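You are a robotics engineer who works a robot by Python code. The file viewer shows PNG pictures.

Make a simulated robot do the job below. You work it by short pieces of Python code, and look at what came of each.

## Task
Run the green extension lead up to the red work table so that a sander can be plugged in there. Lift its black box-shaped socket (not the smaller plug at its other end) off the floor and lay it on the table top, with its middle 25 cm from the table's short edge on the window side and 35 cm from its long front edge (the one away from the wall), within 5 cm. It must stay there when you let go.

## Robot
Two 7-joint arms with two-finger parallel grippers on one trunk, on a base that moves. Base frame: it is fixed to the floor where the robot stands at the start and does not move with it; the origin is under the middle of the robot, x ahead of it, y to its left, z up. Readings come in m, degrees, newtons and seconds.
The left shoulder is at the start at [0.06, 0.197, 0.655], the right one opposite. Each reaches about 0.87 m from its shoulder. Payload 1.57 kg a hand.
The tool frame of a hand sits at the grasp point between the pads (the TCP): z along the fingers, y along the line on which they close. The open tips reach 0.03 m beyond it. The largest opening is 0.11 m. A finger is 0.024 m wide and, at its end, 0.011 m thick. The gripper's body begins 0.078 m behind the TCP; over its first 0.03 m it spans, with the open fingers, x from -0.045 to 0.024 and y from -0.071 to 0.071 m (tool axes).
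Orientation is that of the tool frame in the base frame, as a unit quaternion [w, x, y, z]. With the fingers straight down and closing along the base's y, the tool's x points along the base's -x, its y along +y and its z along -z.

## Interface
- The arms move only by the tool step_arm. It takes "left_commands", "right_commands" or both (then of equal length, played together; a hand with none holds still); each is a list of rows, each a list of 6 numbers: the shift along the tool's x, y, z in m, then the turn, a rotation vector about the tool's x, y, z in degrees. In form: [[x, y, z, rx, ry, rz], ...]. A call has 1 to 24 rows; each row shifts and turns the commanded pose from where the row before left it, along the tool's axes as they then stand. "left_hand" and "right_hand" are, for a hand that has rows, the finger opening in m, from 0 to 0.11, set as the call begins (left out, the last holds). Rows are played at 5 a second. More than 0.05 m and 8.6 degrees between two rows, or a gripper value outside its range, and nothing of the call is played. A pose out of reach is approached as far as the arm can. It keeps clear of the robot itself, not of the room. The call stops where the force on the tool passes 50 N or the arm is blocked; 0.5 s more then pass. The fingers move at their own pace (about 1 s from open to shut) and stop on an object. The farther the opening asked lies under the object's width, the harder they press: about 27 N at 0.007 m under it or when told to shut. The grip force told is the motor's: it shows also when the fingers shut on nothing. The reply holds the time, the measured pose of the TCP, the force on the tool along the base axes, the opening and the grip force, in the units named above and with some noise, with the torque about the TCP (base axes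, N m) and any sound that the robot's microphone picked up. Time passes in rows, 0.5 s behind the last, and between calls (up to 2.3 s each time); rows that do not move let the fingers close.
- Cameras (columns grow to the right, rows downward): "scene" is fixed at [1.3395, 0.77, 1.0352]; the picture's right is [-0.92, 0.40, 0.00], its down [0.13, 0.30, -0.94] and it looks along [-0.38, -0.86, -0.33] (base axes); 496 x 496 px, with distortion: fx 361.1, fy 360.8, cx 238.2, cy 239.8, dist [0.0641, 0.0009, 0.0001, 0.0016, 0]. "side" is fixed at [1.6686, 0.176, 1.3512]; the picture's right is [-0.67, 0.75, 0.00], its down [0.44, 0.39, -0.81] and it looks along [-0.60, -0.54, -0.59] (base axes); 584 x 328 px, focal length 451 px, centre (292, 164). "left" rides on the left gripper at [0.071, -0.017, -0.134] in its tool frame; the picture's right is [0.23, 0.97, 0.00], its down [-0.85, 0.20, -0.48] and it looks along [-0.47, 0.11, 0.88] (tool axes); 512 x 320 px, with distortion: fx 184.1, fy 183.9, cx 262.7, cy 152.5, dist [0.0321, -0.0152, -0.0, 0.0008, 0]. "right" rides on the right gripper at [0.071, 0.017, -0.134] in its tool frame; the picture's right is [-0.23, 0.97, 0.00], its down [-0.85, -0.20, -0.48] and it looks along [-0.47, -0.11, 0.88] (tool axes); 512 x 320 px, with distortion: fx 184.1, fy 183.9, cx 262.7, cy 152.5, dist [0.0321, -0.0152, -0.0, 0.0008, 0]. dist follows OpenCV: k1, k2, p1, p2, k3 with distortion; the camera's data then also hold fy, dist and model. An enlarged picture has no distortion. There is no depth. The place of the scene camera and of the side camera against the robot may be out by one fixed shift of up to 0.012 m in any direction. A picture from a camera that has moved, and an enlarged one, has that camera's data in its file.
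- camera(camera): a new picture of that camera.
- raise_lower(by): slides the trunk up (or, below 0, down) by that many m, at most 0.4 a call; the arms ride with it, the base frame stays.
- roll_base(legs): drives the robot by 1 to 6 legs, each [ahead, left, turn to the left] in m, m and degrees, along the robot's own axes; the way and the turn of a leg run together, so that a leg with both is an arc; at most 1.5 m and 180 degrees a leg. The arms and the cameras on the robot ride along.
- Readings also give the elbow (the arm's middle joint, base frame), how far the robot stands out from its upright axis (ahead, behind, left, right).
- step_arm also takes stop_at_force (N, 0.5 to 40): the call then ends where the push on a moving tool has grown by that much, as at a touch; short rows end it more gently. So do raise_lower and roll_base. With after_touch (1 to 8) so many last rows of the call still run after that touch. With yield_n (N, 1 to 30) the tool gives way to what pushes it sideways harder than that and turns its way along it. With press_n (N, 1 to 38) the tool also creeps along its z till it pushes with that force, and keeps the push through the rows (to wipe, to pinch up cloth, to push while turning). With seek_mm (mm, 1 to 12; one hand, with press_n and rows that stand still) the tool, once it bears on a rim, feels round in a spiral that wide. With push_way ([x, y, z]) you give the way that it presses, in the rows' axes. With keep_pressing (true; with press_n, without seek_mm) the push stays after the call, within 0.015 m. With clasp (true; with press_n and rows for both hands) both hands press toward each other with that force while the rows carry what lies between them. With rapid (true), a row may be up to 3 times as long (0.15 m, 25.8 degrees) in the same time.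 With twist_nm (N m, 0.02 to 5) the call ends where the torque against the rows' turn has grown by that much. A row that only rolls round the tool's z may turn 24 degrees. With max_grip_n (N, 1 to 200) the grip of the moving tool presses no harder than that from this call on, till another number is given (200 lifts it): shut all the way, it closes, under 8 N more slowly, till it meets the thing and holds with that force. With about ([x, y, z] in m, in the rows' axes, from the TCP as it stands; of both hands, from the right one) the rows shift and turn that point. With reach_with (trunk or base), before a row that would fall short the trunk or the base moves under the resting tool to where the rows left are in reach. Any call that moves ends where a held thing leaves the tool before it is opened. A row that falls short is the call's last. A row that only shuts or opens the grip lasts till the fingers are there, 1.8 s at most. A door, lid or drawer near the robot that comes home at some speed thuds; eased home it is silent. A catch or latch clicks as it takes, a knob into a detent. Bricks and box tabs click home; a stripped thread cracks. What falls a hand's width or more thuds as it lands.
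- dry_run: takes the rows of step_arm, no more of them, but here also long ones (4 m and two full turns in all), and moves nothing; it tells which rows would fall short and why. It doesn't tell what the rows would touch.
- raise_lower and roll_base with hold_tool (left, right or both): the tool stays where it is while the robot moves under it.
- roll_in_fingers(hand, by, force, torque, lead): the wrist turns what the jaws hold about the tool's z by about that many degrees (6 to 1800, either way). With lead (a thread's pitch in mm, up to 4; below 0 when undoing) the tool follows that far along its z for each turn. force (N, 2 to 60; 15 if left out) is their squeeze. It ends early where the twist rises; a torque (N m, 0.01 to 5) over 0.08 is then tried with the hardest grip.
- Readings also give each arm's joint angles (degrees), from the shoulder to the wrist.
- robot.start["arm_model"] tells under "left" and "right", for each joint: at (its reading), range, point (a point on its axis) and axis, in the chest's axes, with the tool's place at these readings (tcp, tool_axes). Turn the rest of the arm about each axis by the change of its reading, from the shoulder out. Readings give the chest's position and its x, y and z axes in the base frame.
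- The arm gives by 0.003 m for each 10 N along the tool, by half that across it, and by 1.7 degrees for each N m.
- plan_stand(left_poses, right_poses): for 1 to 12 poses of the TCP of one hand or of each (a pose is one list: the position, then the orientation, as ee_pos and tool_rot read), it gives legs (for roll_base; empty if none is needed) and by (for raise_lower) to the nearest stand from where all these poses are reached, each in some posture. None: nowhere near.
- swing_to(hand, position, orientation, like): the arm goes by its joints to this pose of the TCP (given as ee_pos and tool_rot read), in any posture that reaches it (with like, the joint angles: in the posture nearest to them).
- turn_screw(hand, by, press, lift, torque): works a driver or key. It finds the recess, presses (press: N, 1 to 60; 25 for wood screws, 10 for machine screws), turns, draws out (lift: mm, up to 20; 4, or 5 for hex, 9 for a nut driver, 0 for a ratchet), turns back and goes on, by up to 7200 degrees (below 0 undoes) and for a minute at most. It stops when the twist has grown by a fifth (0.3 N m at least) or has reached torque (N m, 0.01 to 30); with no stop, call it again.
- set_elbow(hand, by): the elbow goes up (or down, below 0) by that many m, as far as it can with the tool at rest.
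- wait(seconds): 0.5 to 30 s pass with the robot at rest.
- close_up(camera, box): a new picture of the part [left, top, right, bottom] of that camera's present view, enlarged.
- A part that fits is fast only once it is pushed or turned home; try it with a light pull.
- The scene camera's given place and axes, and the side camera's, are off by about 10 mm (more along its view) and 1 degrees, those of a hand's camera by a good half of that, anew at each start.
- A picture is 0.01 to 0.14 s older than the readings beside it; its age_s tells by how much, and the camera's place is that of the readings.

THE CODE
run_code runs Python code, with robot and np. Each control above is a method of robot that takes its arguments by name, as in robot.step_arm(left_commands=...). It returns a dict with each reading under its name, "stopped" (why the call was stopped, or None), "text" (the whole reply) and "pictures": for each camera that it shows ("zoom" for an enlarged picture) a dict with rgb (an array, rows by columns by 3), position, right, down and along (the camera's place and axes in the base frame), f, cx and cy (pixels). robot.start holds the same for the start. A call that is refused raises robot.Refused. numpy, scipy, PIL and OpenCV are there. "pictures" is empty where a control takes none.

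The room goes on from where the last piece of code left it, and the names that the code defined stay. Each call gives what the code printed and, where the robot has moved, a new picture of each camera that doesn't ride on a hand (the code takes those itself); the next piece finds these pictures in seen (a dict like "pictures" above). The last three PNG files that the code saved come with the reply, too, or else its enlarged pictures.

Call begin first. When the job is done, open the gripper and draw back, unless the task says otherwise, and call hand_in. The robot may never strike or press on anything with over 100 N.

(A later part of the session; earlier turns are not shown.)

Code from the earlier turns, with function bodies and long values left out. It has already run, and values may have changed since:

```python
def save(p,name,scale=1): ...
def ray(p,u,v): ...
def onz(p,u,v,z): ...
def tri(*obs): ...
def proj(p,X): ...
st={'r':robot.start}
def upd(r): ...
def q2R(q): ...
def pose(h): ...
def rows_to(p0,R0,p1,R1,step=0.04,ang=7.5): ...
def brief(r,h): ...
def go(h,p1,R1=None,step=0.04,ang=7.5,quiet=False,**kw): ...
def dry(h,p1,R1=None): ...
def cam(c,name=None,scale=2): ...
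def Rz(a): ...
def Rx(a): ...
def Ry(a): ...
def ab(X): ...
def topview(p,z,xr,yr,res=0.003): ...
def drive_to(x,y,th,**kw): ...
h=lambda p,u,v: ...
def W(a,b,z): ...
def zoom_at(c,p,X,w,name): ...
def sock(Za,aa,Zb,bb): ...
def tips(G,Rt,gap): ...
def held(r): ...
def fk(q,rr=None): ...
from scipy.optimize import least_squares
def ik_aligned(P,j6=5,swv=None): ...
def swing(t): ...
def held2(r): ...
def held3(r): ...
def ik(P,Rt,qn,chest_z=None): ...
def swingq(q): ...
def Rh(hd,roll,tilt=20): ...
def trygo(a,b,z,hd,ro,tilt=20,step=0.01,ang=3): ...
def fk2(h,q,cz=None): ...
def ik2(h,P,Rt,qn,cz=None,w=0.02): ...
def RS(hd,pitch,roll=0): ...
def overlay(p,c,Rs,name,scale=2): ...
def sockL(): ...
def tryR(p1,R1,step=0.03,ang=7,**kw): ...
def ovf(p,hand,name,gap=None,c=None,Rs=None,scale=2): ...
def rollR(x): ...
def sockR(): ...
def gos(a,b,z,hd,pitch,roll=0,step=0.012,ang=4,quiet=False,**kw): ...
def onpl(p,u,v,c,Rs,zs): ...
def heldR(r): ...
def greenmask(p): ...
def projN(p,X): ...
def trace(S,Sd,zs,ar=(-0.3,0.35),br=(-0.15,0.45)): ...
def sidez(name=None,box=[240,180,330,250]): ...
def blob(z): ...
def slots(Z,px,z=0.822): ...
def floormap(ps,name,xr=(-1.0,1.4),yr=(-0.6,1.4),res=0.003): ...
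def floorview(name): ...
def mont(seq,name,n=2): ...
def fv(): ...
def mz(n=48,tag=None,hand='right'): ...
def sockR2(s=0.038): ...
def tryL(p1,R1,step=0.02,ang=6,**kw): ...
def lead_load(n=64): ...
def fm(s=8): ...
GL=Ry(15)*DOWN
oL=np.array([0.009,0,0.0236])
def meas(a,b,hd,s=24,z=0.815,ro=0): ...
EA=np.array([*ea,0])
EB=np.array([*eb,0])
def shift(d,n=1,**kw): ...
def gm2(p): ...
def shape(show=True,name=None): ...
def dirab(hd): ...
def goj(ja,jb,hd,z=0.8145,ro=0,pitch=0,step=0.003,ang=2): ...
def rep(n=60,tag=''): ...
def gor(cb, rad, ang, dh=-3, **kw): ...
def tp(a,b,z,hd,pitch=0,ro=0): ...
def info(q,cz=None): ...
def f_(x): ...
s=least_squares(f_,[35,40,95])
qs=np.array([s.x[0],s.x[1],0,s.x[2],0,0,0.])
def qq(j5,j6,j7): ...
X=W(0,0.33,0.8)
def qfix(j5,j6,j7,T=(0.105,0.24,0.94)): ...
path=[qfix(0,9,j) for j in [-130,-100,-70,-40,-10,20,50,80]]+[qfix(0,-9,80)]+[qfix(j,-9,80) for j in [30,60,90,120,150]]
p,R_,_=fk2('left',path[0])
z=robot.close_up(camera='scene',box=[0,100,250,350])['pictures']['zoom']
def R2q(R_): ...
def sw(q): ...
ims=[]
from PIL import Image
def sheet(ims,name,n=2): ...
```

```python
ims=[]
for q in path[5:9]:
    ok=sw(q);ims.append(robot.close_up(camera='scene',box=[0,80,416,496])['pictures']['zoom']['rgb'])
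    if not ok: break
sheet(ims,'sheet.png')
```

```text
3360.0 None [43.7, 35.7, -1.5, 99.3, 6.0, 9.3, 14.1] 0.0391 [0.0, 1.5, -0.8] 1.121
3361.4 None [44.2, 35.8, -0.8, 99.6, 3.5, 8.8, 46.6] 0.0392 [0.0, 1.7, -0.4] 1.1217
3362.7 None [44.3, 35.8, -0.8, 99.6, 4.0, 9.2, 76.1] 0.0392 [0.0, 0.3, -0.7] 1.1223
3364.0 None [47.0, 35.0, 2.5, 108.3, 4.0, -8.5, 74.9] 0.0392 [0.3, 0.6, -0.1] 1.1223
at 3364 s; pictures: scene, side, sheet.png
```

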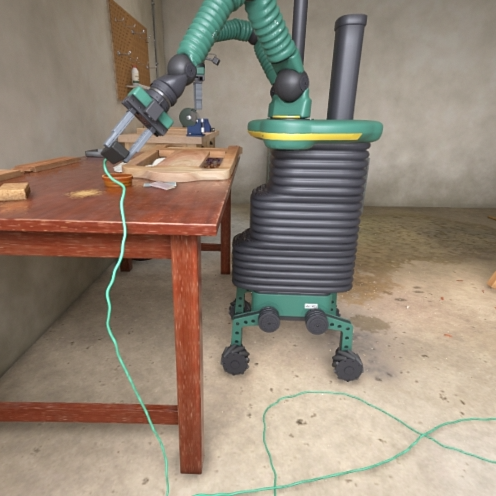

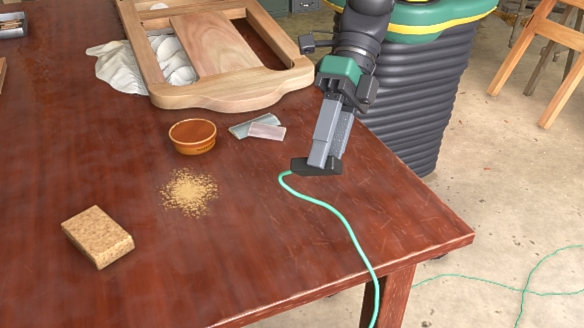

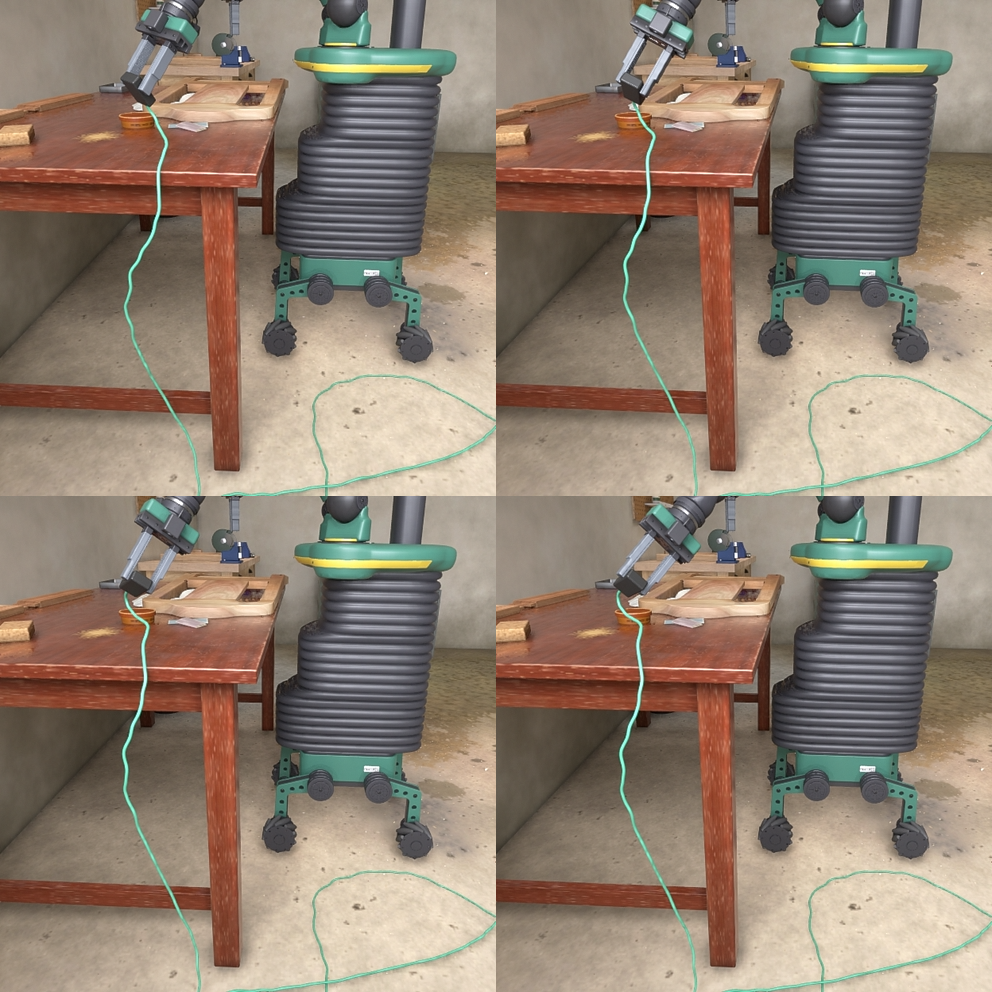

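```python
ims=[]
for q in path[9:]:
    ok=sw(q);ims.append(robot.close_up(camera='scene',box=[0,80,416,496])['pictures']['zoom']['rgb'])
    if not ok: break
sheet(ims[-4:],'sheet.png')
Ze=robot.close_up(camera='left',box=[206,75,366,185])['pictures']['zoom'];save(Ze,'zb.png',2)
```

```text
3365.3 None [42.8, 34.8, 0.1, 108.3, 30.8, -9.2, 79.4] 0.0392 [-0.6, 0.3, 0.2] 1.1217
3366.7 None [41.1, 35.1, -0.2, 106.7, 59.7, -8.7, 80.2] 0.0393 [-1.0, 0.8, -0.5] 1.1222
3368.2 None [40.9, 35.3, 0.2, 104.6, 90.5, -8.8, 79.2] 0.0393 [0.3, -1.0, -1.6] 1.1222
3369.6 None [43.5, 35.5, 3.1, 102.1, 117.9, -10.2, 81.1] 0.0393 [-0.1, 0.4, -0.1] 1.1222
3371.1 None [42.8, 35.5, 0.6, 100.5, 149.5, -9.2, 80.1] 0.0393 [0.4, 0.0, -0.9] 1.1218
at 3372 s; pictures: scene, side, sheet.png, zb.png
```

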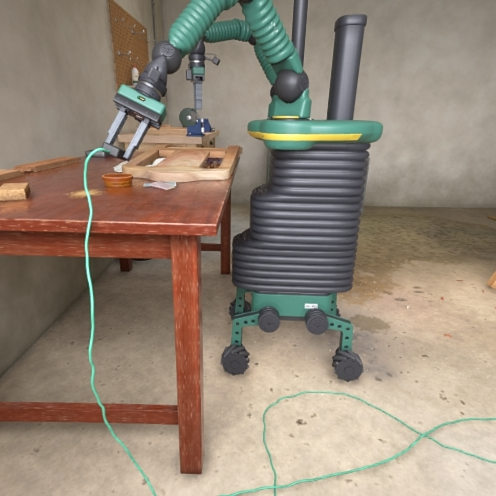

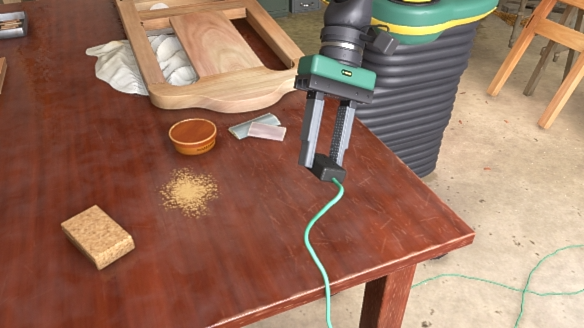

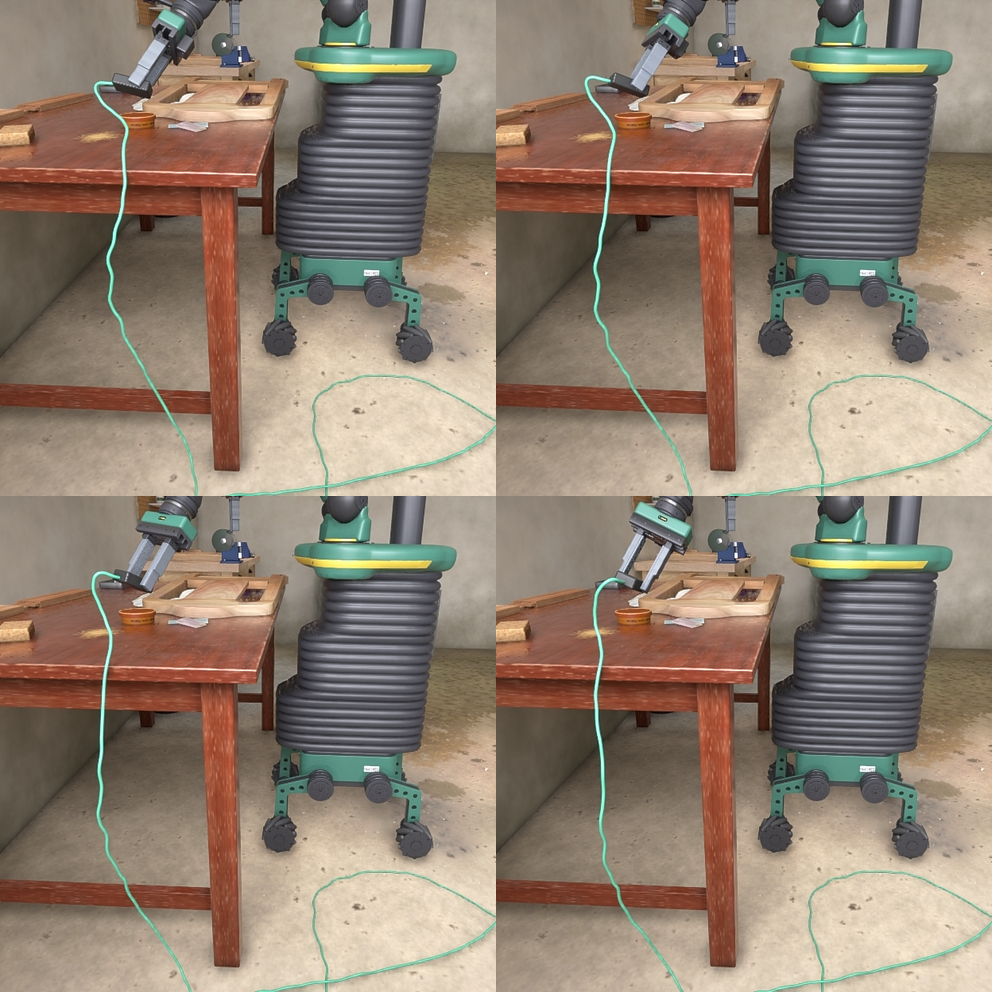

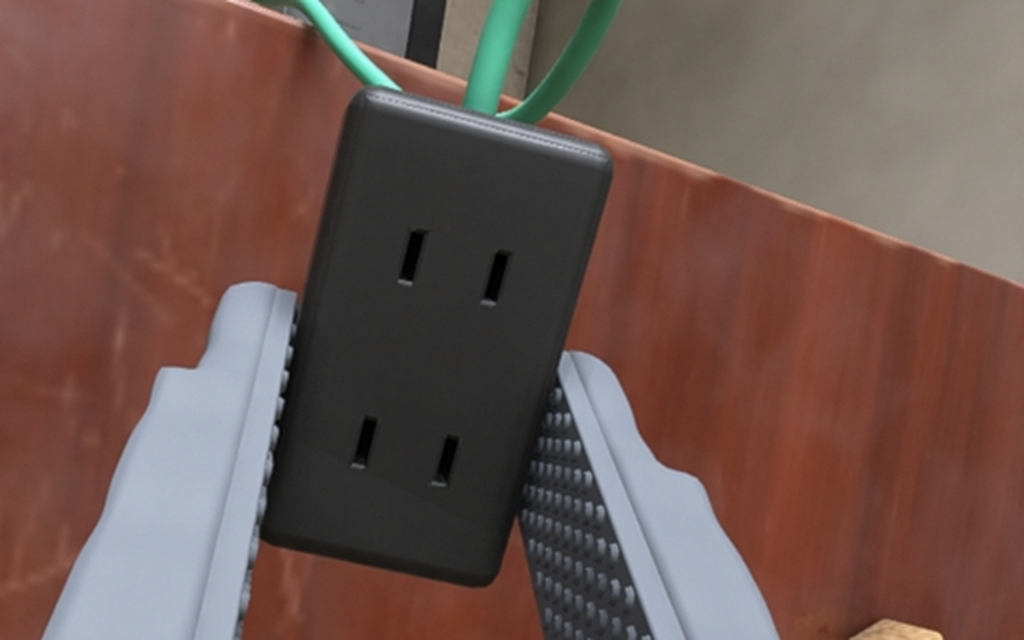

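```python
q=np.array(st['r']['left_joint angles']);ims=[]
for (a,b,z,hd,pi,ro) in [(0.14,0.27,0.925,-113,6,18),(0.18,0.30,0.90,-113,2,12),(0.22,0.33,0.87,-113,0,6),(0.26,0.355,0.845,-113,0,2)]:
    P,Rt=tp(a,b,z,hd,pi,ro);qn=q.copy();qn[4]=min(qn[4],156);q,e=ik2('left',P,Rt,qn);print(np.round(q),round(e,2))
    ok=sw(q);ims.append(robot.close_up(camera='scene',box=[0,80,416,496])['pictures']['zoom']['rgb'])
    if not ok: break
    q=np.array(st['r']['left_joint angles'])
sheet(ims,'sheet.png')
print(ab(sockL()[0]),sockL()[0][2],sockL()[1].as_euler('ZYX',degrees=True))
```

```text
[ 55.  46.  21.  81. 161. -37.  67.] 0.02
3373.0 None [59.8, 47.1, 29.0, 80.2, 152.9, -39.4, 72.1] 0.0392 [-0.3, 0.4, 0.5] 1.1221
[ 46.  50.  22.  77. 146. -42.  83.] 0.01
3374.9 None [46.5, 50.2, 22.2, 76.5, 146.8, -42.5, 82.7] 0.0392 [-0.1, 0.7, 0.1] 1.1221
[ 36.  58.  19.  67. 144. -51.  88.] 0.01
3375.9 None [35.8, 57.3, 18.8, 67.0, 143.9, -50.6, 88.9] 0.0392 [0.5, 1.0, -0.2] 1.122
[ 28.  66.  18.  54. 144. -59.  90.] 0.01
3377.3 None [28.8, 65.6, 18.7, 54.9, 143.7, -58.9, 90.2] 0.0392 [-0.5, 1.6, -0.2] 1.1226
[0.2602 0.3561] 0.8448040914419964 [-112.9855   -0.069     2.0369]
at 3377 s; pictures: scene, side, sheet.png
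```

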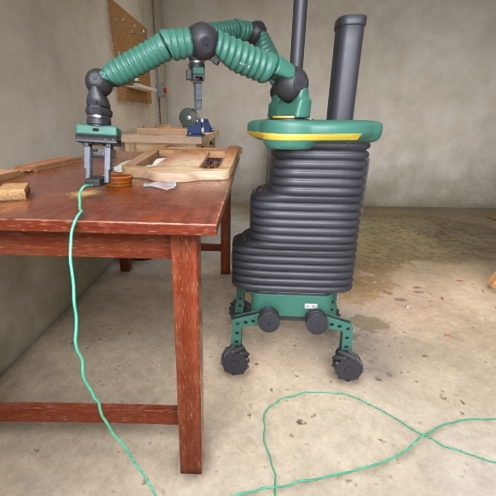

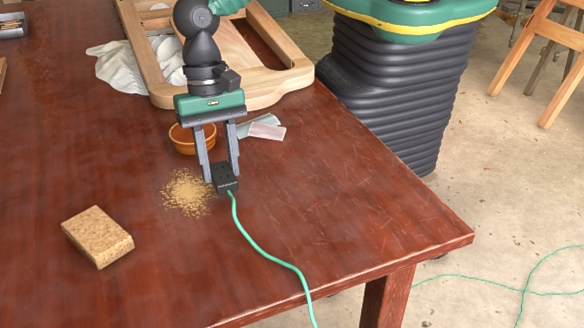

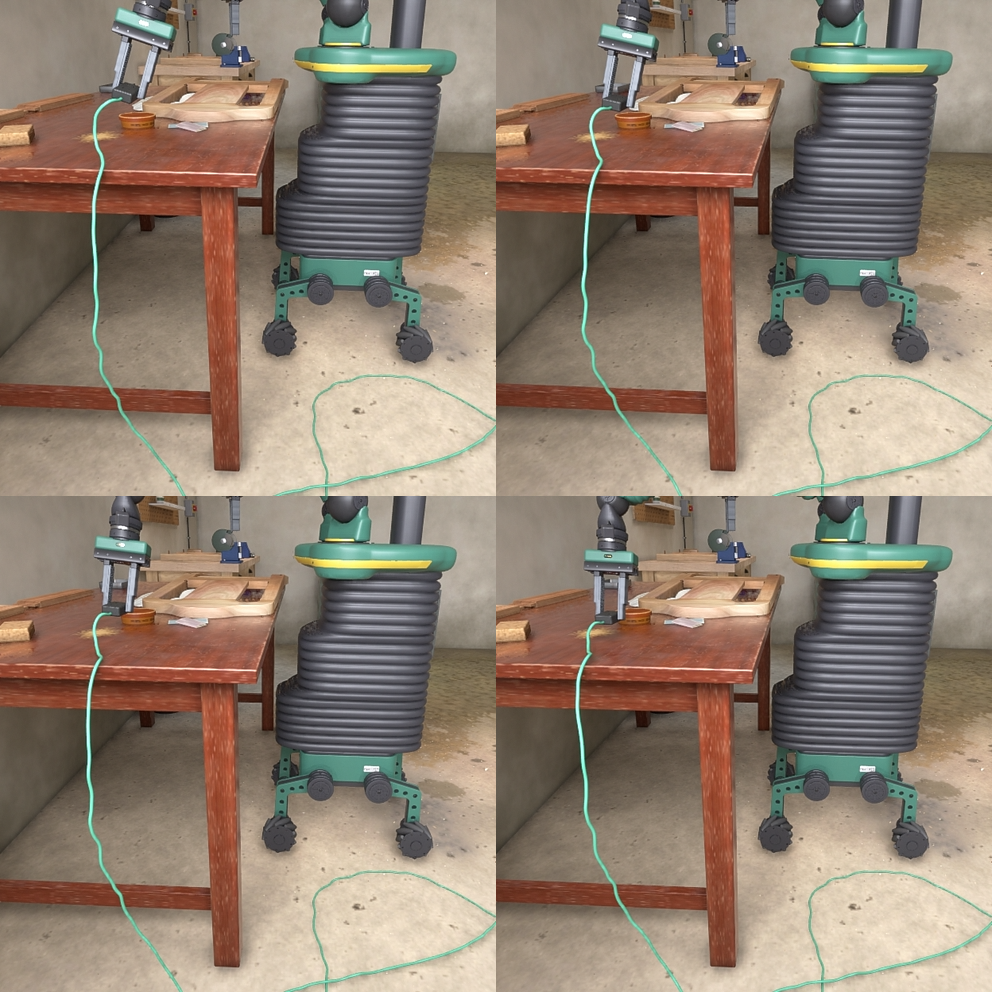

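```python
rep(60,'high')
print(gos(0.285,0.36,0.83,-113,0,0,step=0.004,ang=2))
print(gos(0.285,0.36,0.816,-113,0,0,step=0.003,ang=2))
rep(80,'low')
S=shape(True,'h')
```

```text
high c [0.26  0.355] hd -113 Fa -0.75 Fb -0.37 Fz -0.30 M [-0.021  0.037  0.033] apex [190 359  49] cross b 0.311 gap 0.039
t 3410.9 stopped None | left [1.2806, -0.3606, 0.8536] [-0.072, 0.827, 0.546, 0.111] F [0.2, 0.3, -1.1] gap 0.039 grip 26.3 J [25.6, 68.1, 18.6, 52.4, 143.2, -61.2, 92.0] elbow [0.973, -0.3452, 1.2092]
True
t 3412.5 stopped None | left [1.2825, -0.3613, 0.8399] [-0.072, 0.825, 0.55, 0.107] F [0.1, 0.8, -0.8] gap 0.039 grip 27.1 J [25.5, 70.3, 18.5, 50.7, 143.2, -60.9, 92.3] elbow [0.9779, -0.3466, 1.1969]
True
low c [0.285 0.361] hd -113 Fa -0.35 Fb -0.22 Fz 0.04 M [-0.011  0.073  0.027] apex [ 60 321  26] cross b 0.322 gap 0.039
a [253 240 220 200 180 160 140 120 100  80  60  40  20   0 -20]
b [360 360 362 367 367 362 357 350 341 331 321 315 317 322 320]
h [ 16  18  23  22  17  14  10   9  11  19  26  23  18   2 -16]
at 3453 s; pictures: scene, side, ha.png, hb.png
```

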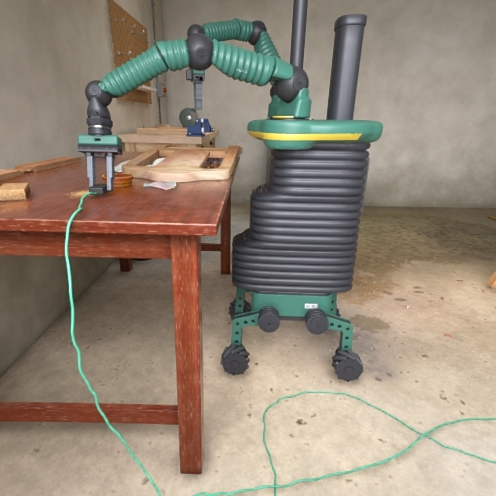

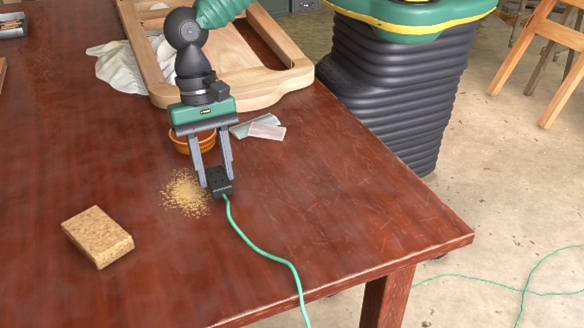

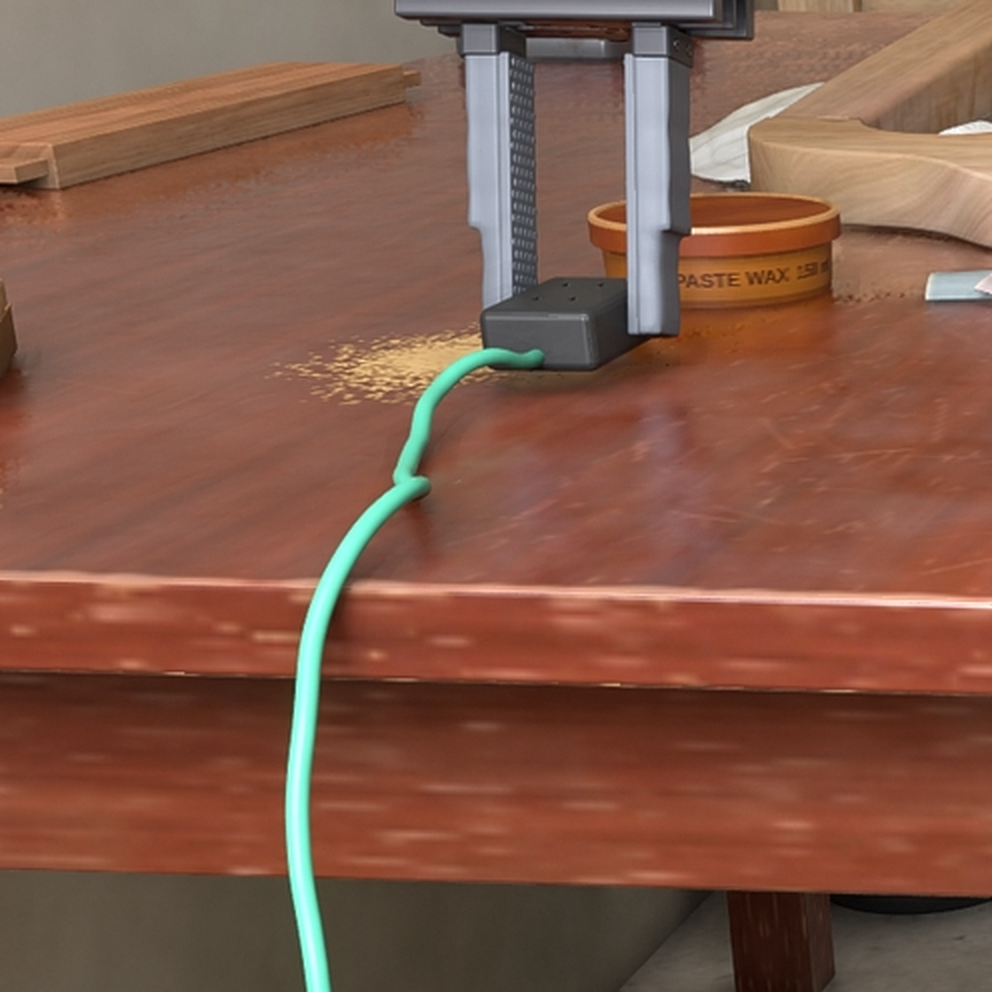

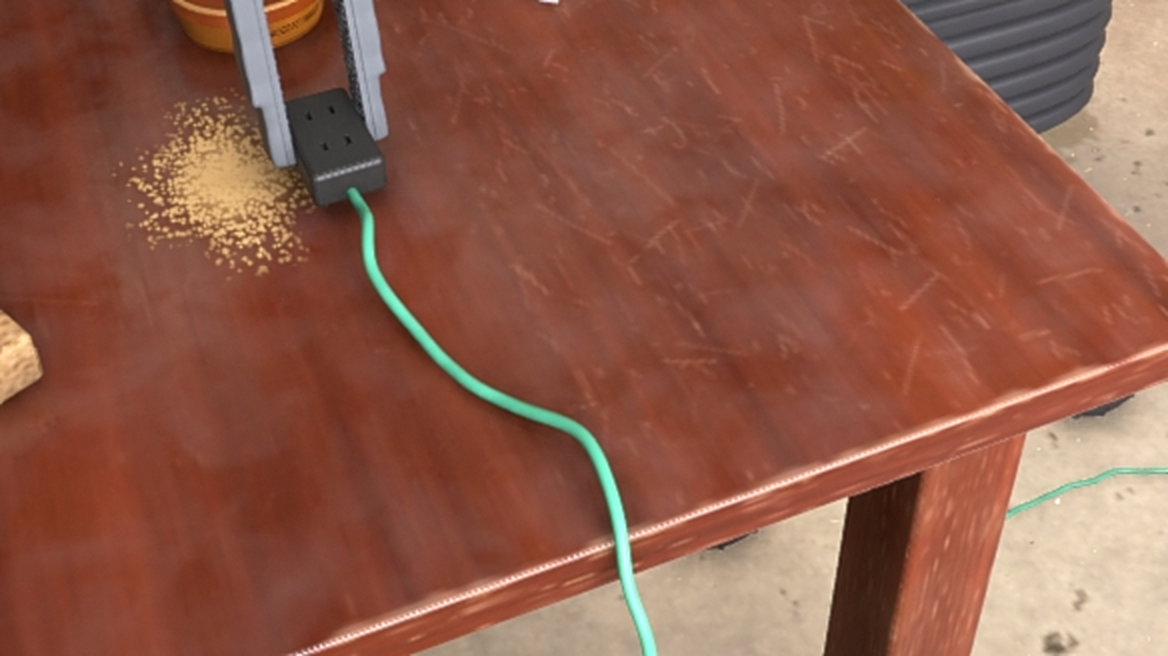

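```python
print(gos(0.275,0.355,0.845,-113,0,10,step=0.004,ang=2))
print(gos(0.265,0.35,0.845,-113,0,35,step=0.003,ang=2))
rep(40,'35');S=shape(True)
print(gos(0.265,0.35,0.829,-113,0,35,step=0.002,ang=2))
rep(40,'35 low');S=shape(True,'h')
```

```text
t 3455.9 stopped None | left [1.2756, -0.3458, 0.8698] [-0.001, 0.818, 0.554, 0.157] F [1.0, 0.0, -0.1] gap 0.039 grip 27.1 J [30.3, 57.4, 17.8, 72.2, 140.7, -43.5, 99.1] elbow [0.9541, -0.3207, 1.2607]
True
t 3459.0 stopped None | left [1.2694, -0.3339, 0.8636] [0.18, 0.767, 0.555, 0.268] F [-0.1, 0.4, -0.3] gap 0.039 grip 27.2 J [13.5, 49.2, -15.3, 100.7, 136.8, 9.5, 123.1] elbow [0.9252, -0.3793, 1.2982]
True
35 c [0.266 0.352] hd -113 Fa -0.15 Fb -0.23 Fz -0.25 M [-0.015  0.039  0.004] apex [190 359  52] cross b 0.322 gap 0.039
a [233 220 200 180 160 140 120 100  80  60  40  20   0 -20]
b [351 353 355 365 370 368 362 352 342 332 321 316 322 321]
h [ 44  47  51  50  39  25  16  15  24  35  43  20  -1 -16]
t 3481.3 stopped None | left [1.2673, -0.3334, 0.849] [0.18, 0.767, 0.555, 0.268] F [-0.9, -0.6, -0.2] gap 0.039 grip 27.6 J [11.7, 51.8, -17.6, 100.5, 139.1, 11.9, 122.6] elbow [0.9313, -0.3873, 1.2866]
True
35 low c [0.266 0.35 ] hd -113 Fa 0.15 Fb -0.24 Fz -0.18 M [-0.008  0.053 -0.012] apex [ 40 323  41] cross b 0.321 gap 0.039
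a [233 220 200 180 160 140 120 100  80  60  40  20   0 -20]
b [349 352 352 364 371 370 365 356 346 334 323 317 321 321]
h [ 30  32  37  38  30  20  13  13  21  32  41  33  -1 -17]
at 3502 s; pictures: scene, side, ha.png, hb.png
```

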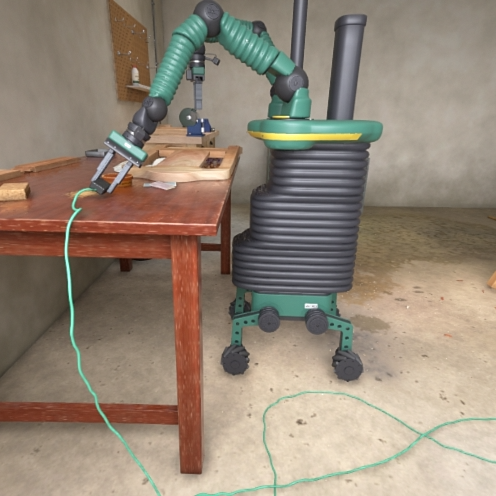

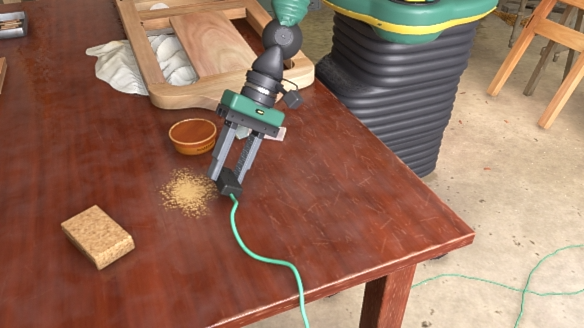

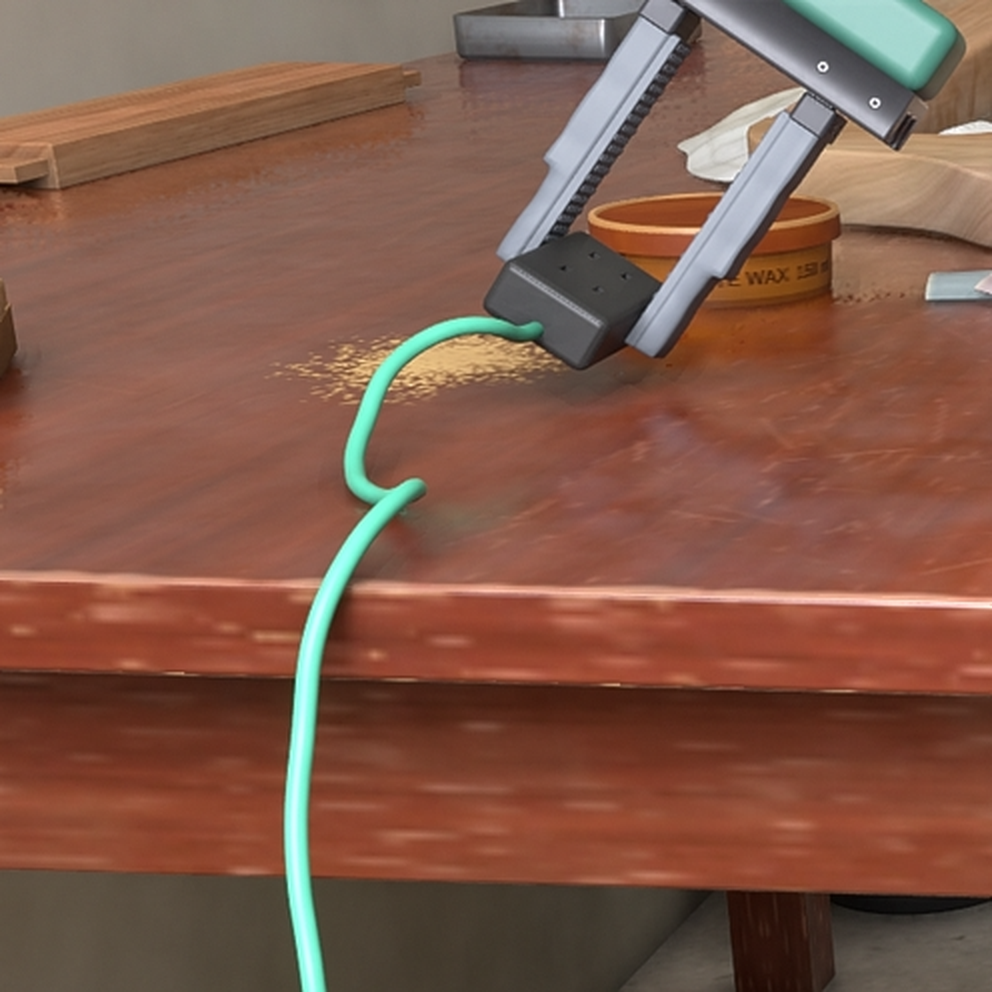

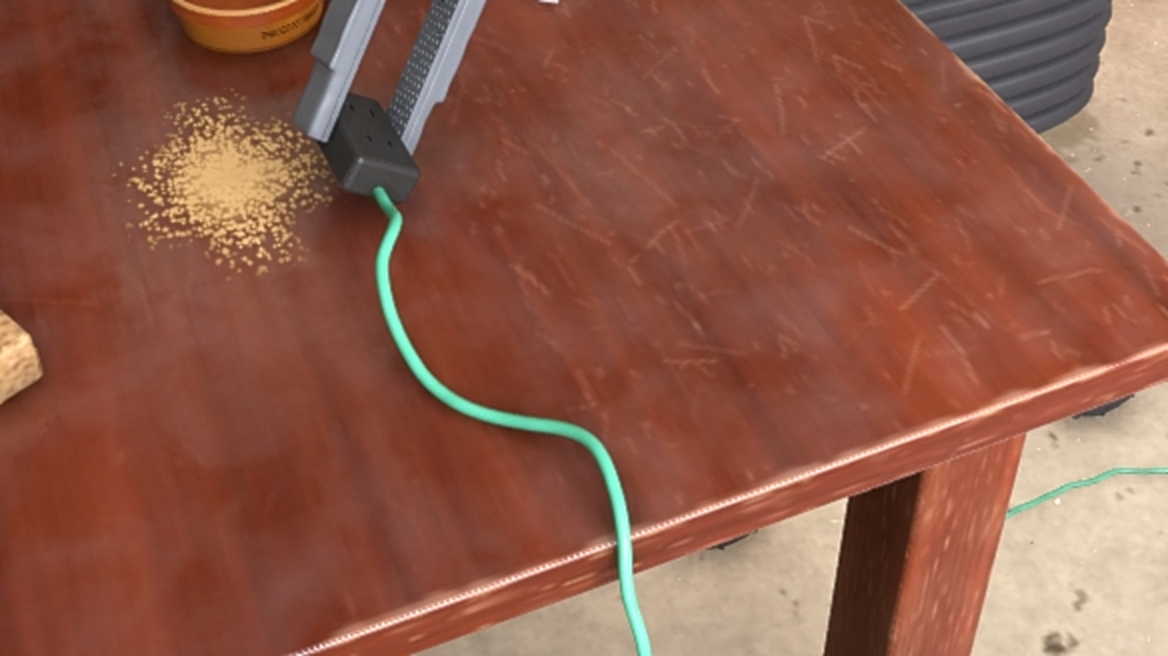

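```python
print(gos(0.267,0.347,0.823,-113,0,20,step=0.002,ang=2,quiet=True))
print(gos(0.27,0.343,0.8145,-113,0,0,step=0.002,ang=2))
rep(80,'0');S=shape(True,'h')
```

```text
True
t 3506.2 stopped None | left [1.272, -0.3385, 0.8365] [-0.073, 0.827, 0.546, 0.109] F [1.0, -1.0, -0.3] gap 0.039 grip 26.6 J [29.7, 67.8, 21.5, 57.6, 138.7, -57.9, 94.0] elbow [0.9726, -0.3246, 1.2096]
True
0 c [0.269 0.343] hd -113 Fa 0.07 Fb 0.06 Fz 0.12 M [ 0.006  0.068 -0.012] apex [ 30 319  32] cross b 0.321 gap 0.039
a [237 220 200 180 160 140 120 100  80  60  40  20   0 -20]
b [342 343 349 359 363 363 362 356 346 334 322 318 321 323]
h [ 13  17  23  20  17  12  10  10  15  24  31  29   4 -16]
at 3547 s; pictures: scene, side, ha.png, hb.png
```

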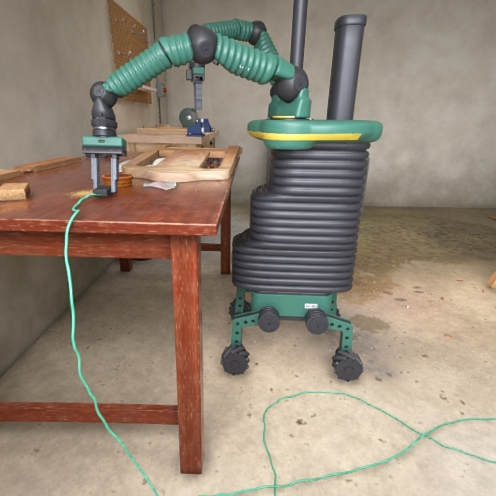

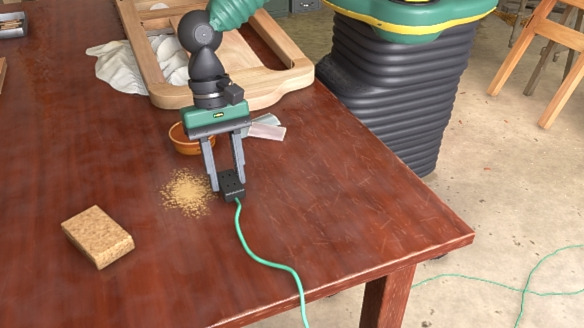

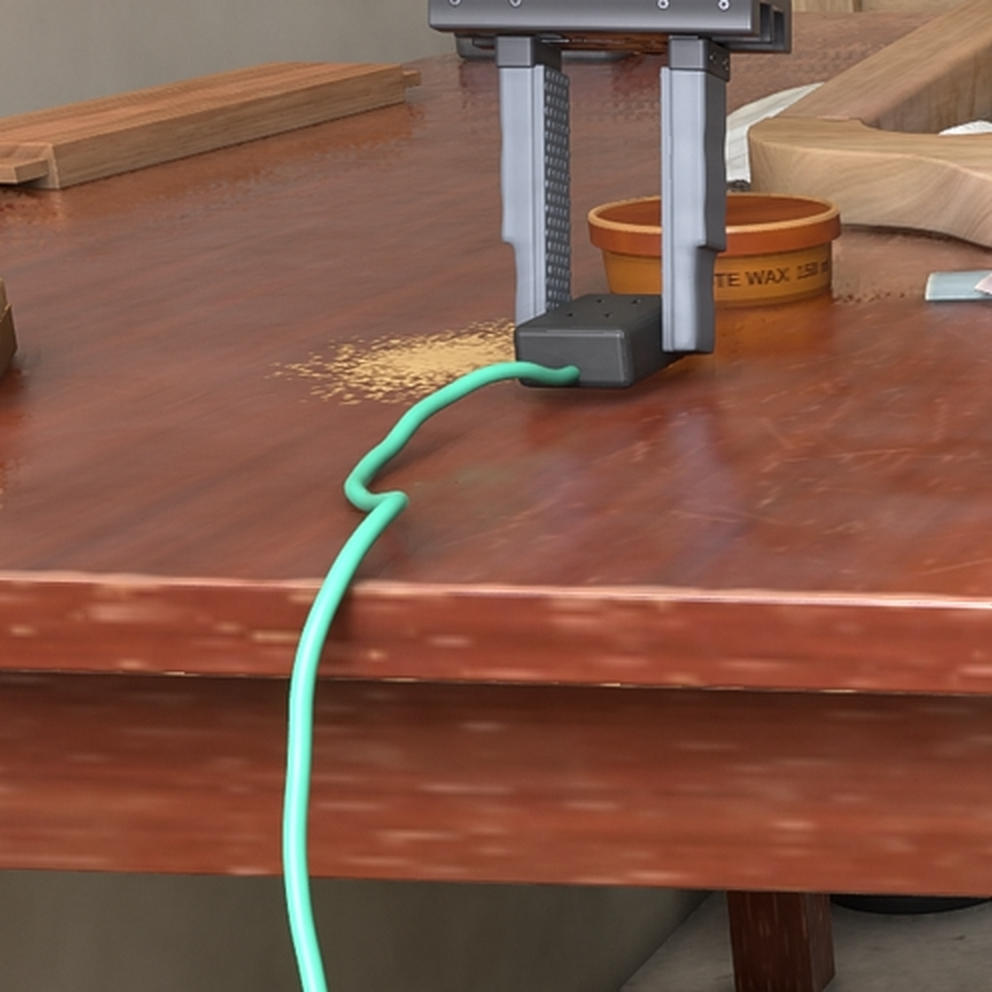

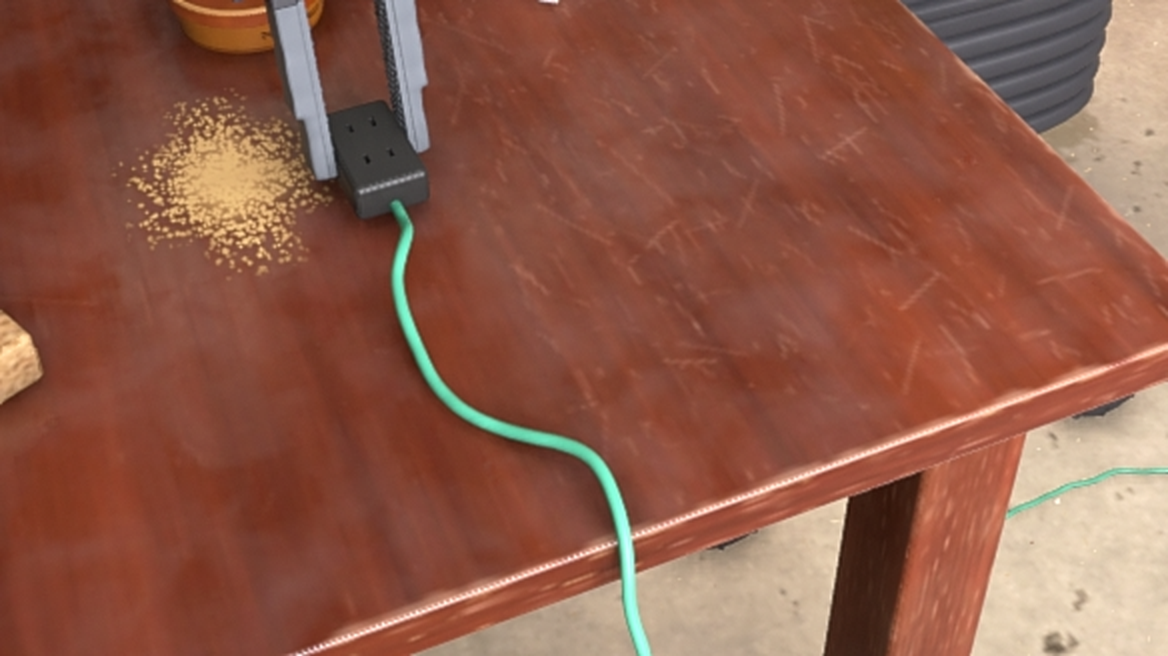

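```python
def pitchto(ta,tb,hd,pi,ro=0,clear=0.003,step=0.002):
    # tail point kept over (ta,tb), lower rear edge 'clear' above the table
    Rs=RS(hd,pi,ro);corn=np.array([[sx*0.0325,sy*0.02,-0.011] for sx in(-1,1) for sy in(-1,1)])
    z=0.8+clear-Rs.apply(corn)[:,2].min();t=Rs.apply([-0.0325,0,0]);a=ta-t@EA;b=tb-t@EB
    return gos(a,b,z,hd,pi,ro,step=step,ang=2,quiet=True)
print(RS(-113,20).apply([1,0,0]))
for pi in [10,20]:
    print(pitchto(0.239,0.340,-113,pi));rep(30,str(pi))
S=shape(True,'h')
print(pitchto(0.239,0.340,-113,0));rep(60,'0');S=shape(True)
```

```text
[-0.3672 -0.865   0.342 ]
True
10 c [0.271 0.342] hd -113 Fa -0.35 Fb 0.04 Fz 0.04 M [0.007 0.078 0.008] apex [ 40 323  29] cross b 0.321 gap 0.039
True
20 c [0.269 0.341] hd -113 Fa -0.17 Fb -0.02 Fz 0.04 M [ 0.004  0.091 -0.01 ] apex [ 40 322  29] cross b 0.321 gap 0.039
a [239 220 200 180 160 140 120 100  80  60  40  20   0 -20]
b [340 341 347 356 360 360 360 350 338 326 322 316 321 325]
h [ 13   7   9   9  10   9   9   2   6  14  29  17   3 -17]
True
0 c [0.271 0.341] hd -113 Fa -0.22 Fb -0.01 Fz -0.15 M [-0.004  0.051  0.001] apex [ 40 323  29] cross b 0.321 gap 0.039
a [238 220 200 180 160 140 120 100  80  60  40  20   0 -20]
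b [340 340 346 356 359 360 359 355 346 335 323 317 321 324]
h [ 14  17  21  19  17  12  10  10  14  21  29  17   3 -18]
at 3613 s; pictures: scene, side, ha.png, hb.png
```

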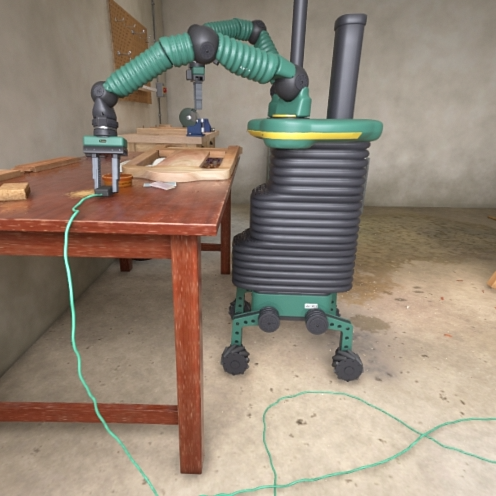

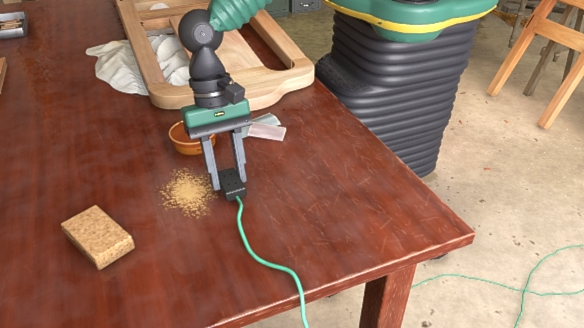

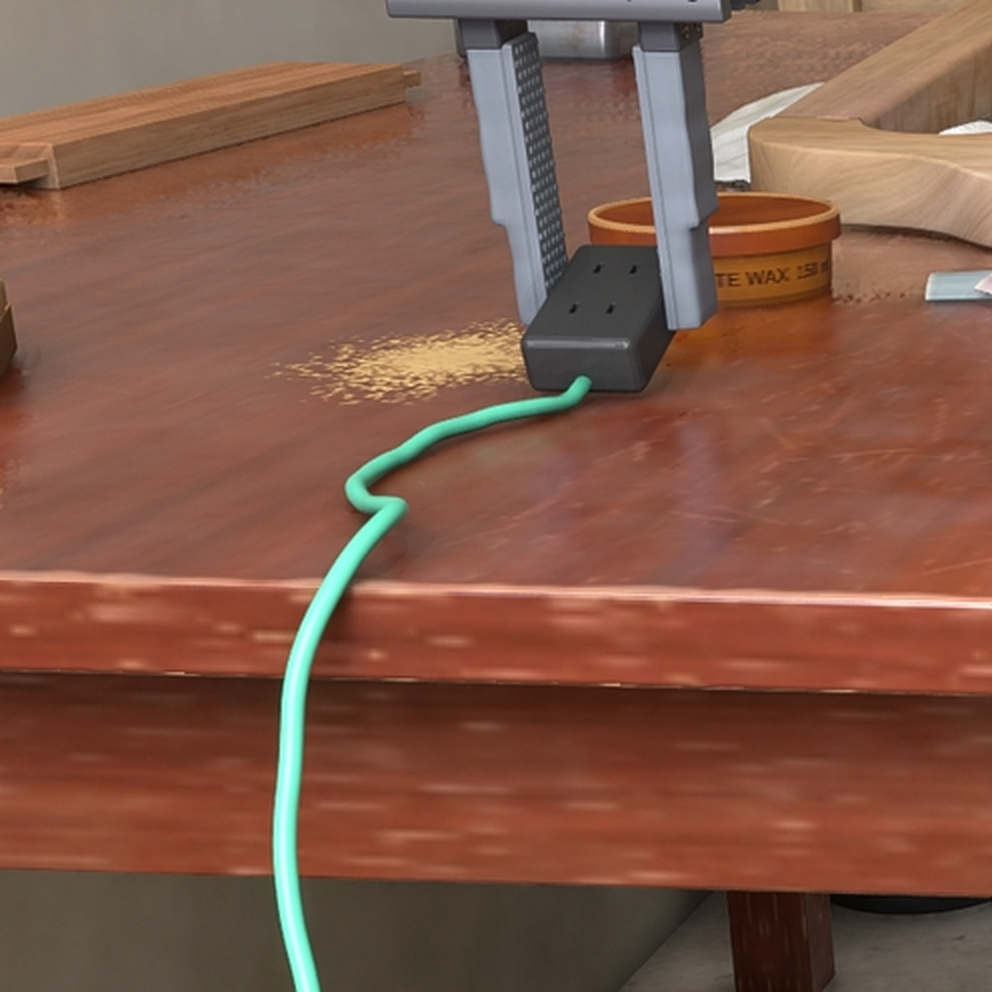

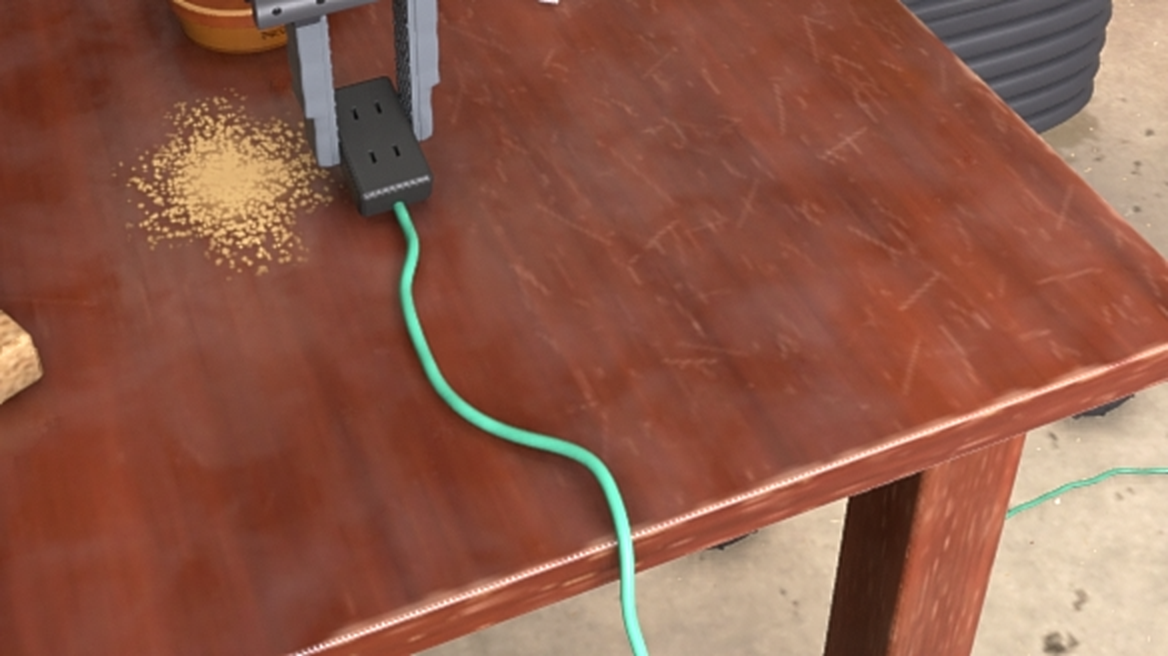

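```python
for pi,ro,hd,cl in [(20,3,-111,0.004),(33,8,-108,0.007),(45,12,-104,0.011)]:
    ok=pitchto(0.239,0.338,hd,pi,ro,cl);print(ok,st['r']['left_joint angles'])
    if not ok: break
rep(30,str(pi));S=shape(True,'h')
print(pitchto(0.239,0.339,-110,20,4,0.004))
print(pitchto(0.238,0.340,-113,0));rep(60,'0');S=shape(True)
```

```text
True [43.8, 73.8, 39.9, 48.9, 144.0, -65.9, 81.1]
True [54.4, 78.6, 54.7, 48.5, 143.2, -67.9, 79.9]
True [60.0, 84.8, 64.8, 44.4, 144.5, -70.4, 79.4]
45 c [0.263 0.343] hd -104 Fa -0.78 Fb 0.01 Fz 1.08 M [ 0.007  0.153 -0.053] apex [ 40 322  24] cross b 0.320 gap 0.039
a [240 220 200 180 160 140 120 100  80  60  40  20   0 -20]
b [338 336 342 347 350 352 353 350 341 332 322 316 320 325]
h [ 21   8   8  10  10   9   9  10  12  18  23  15   7 -20]
True
True
0 c [0.271 0.339] hd -113 Fa -0.14 Fb -0.01 Fz -0.22 M [-0.001  0.029  0.011] apex [ 30 318  27] cross b 0.321 gap 0.039
a [238 220 200 180 160 140 120 100  80  60  40  20   0 -20]
b [338 339 343 354 357 357 356 352 343 332 322 316 321 325]
h [ 13  17  20  20  19  14  11  10  14  20  27  17   1 -20]
at 3672 s; pictures: scene, side, ha.png, hb.png
```

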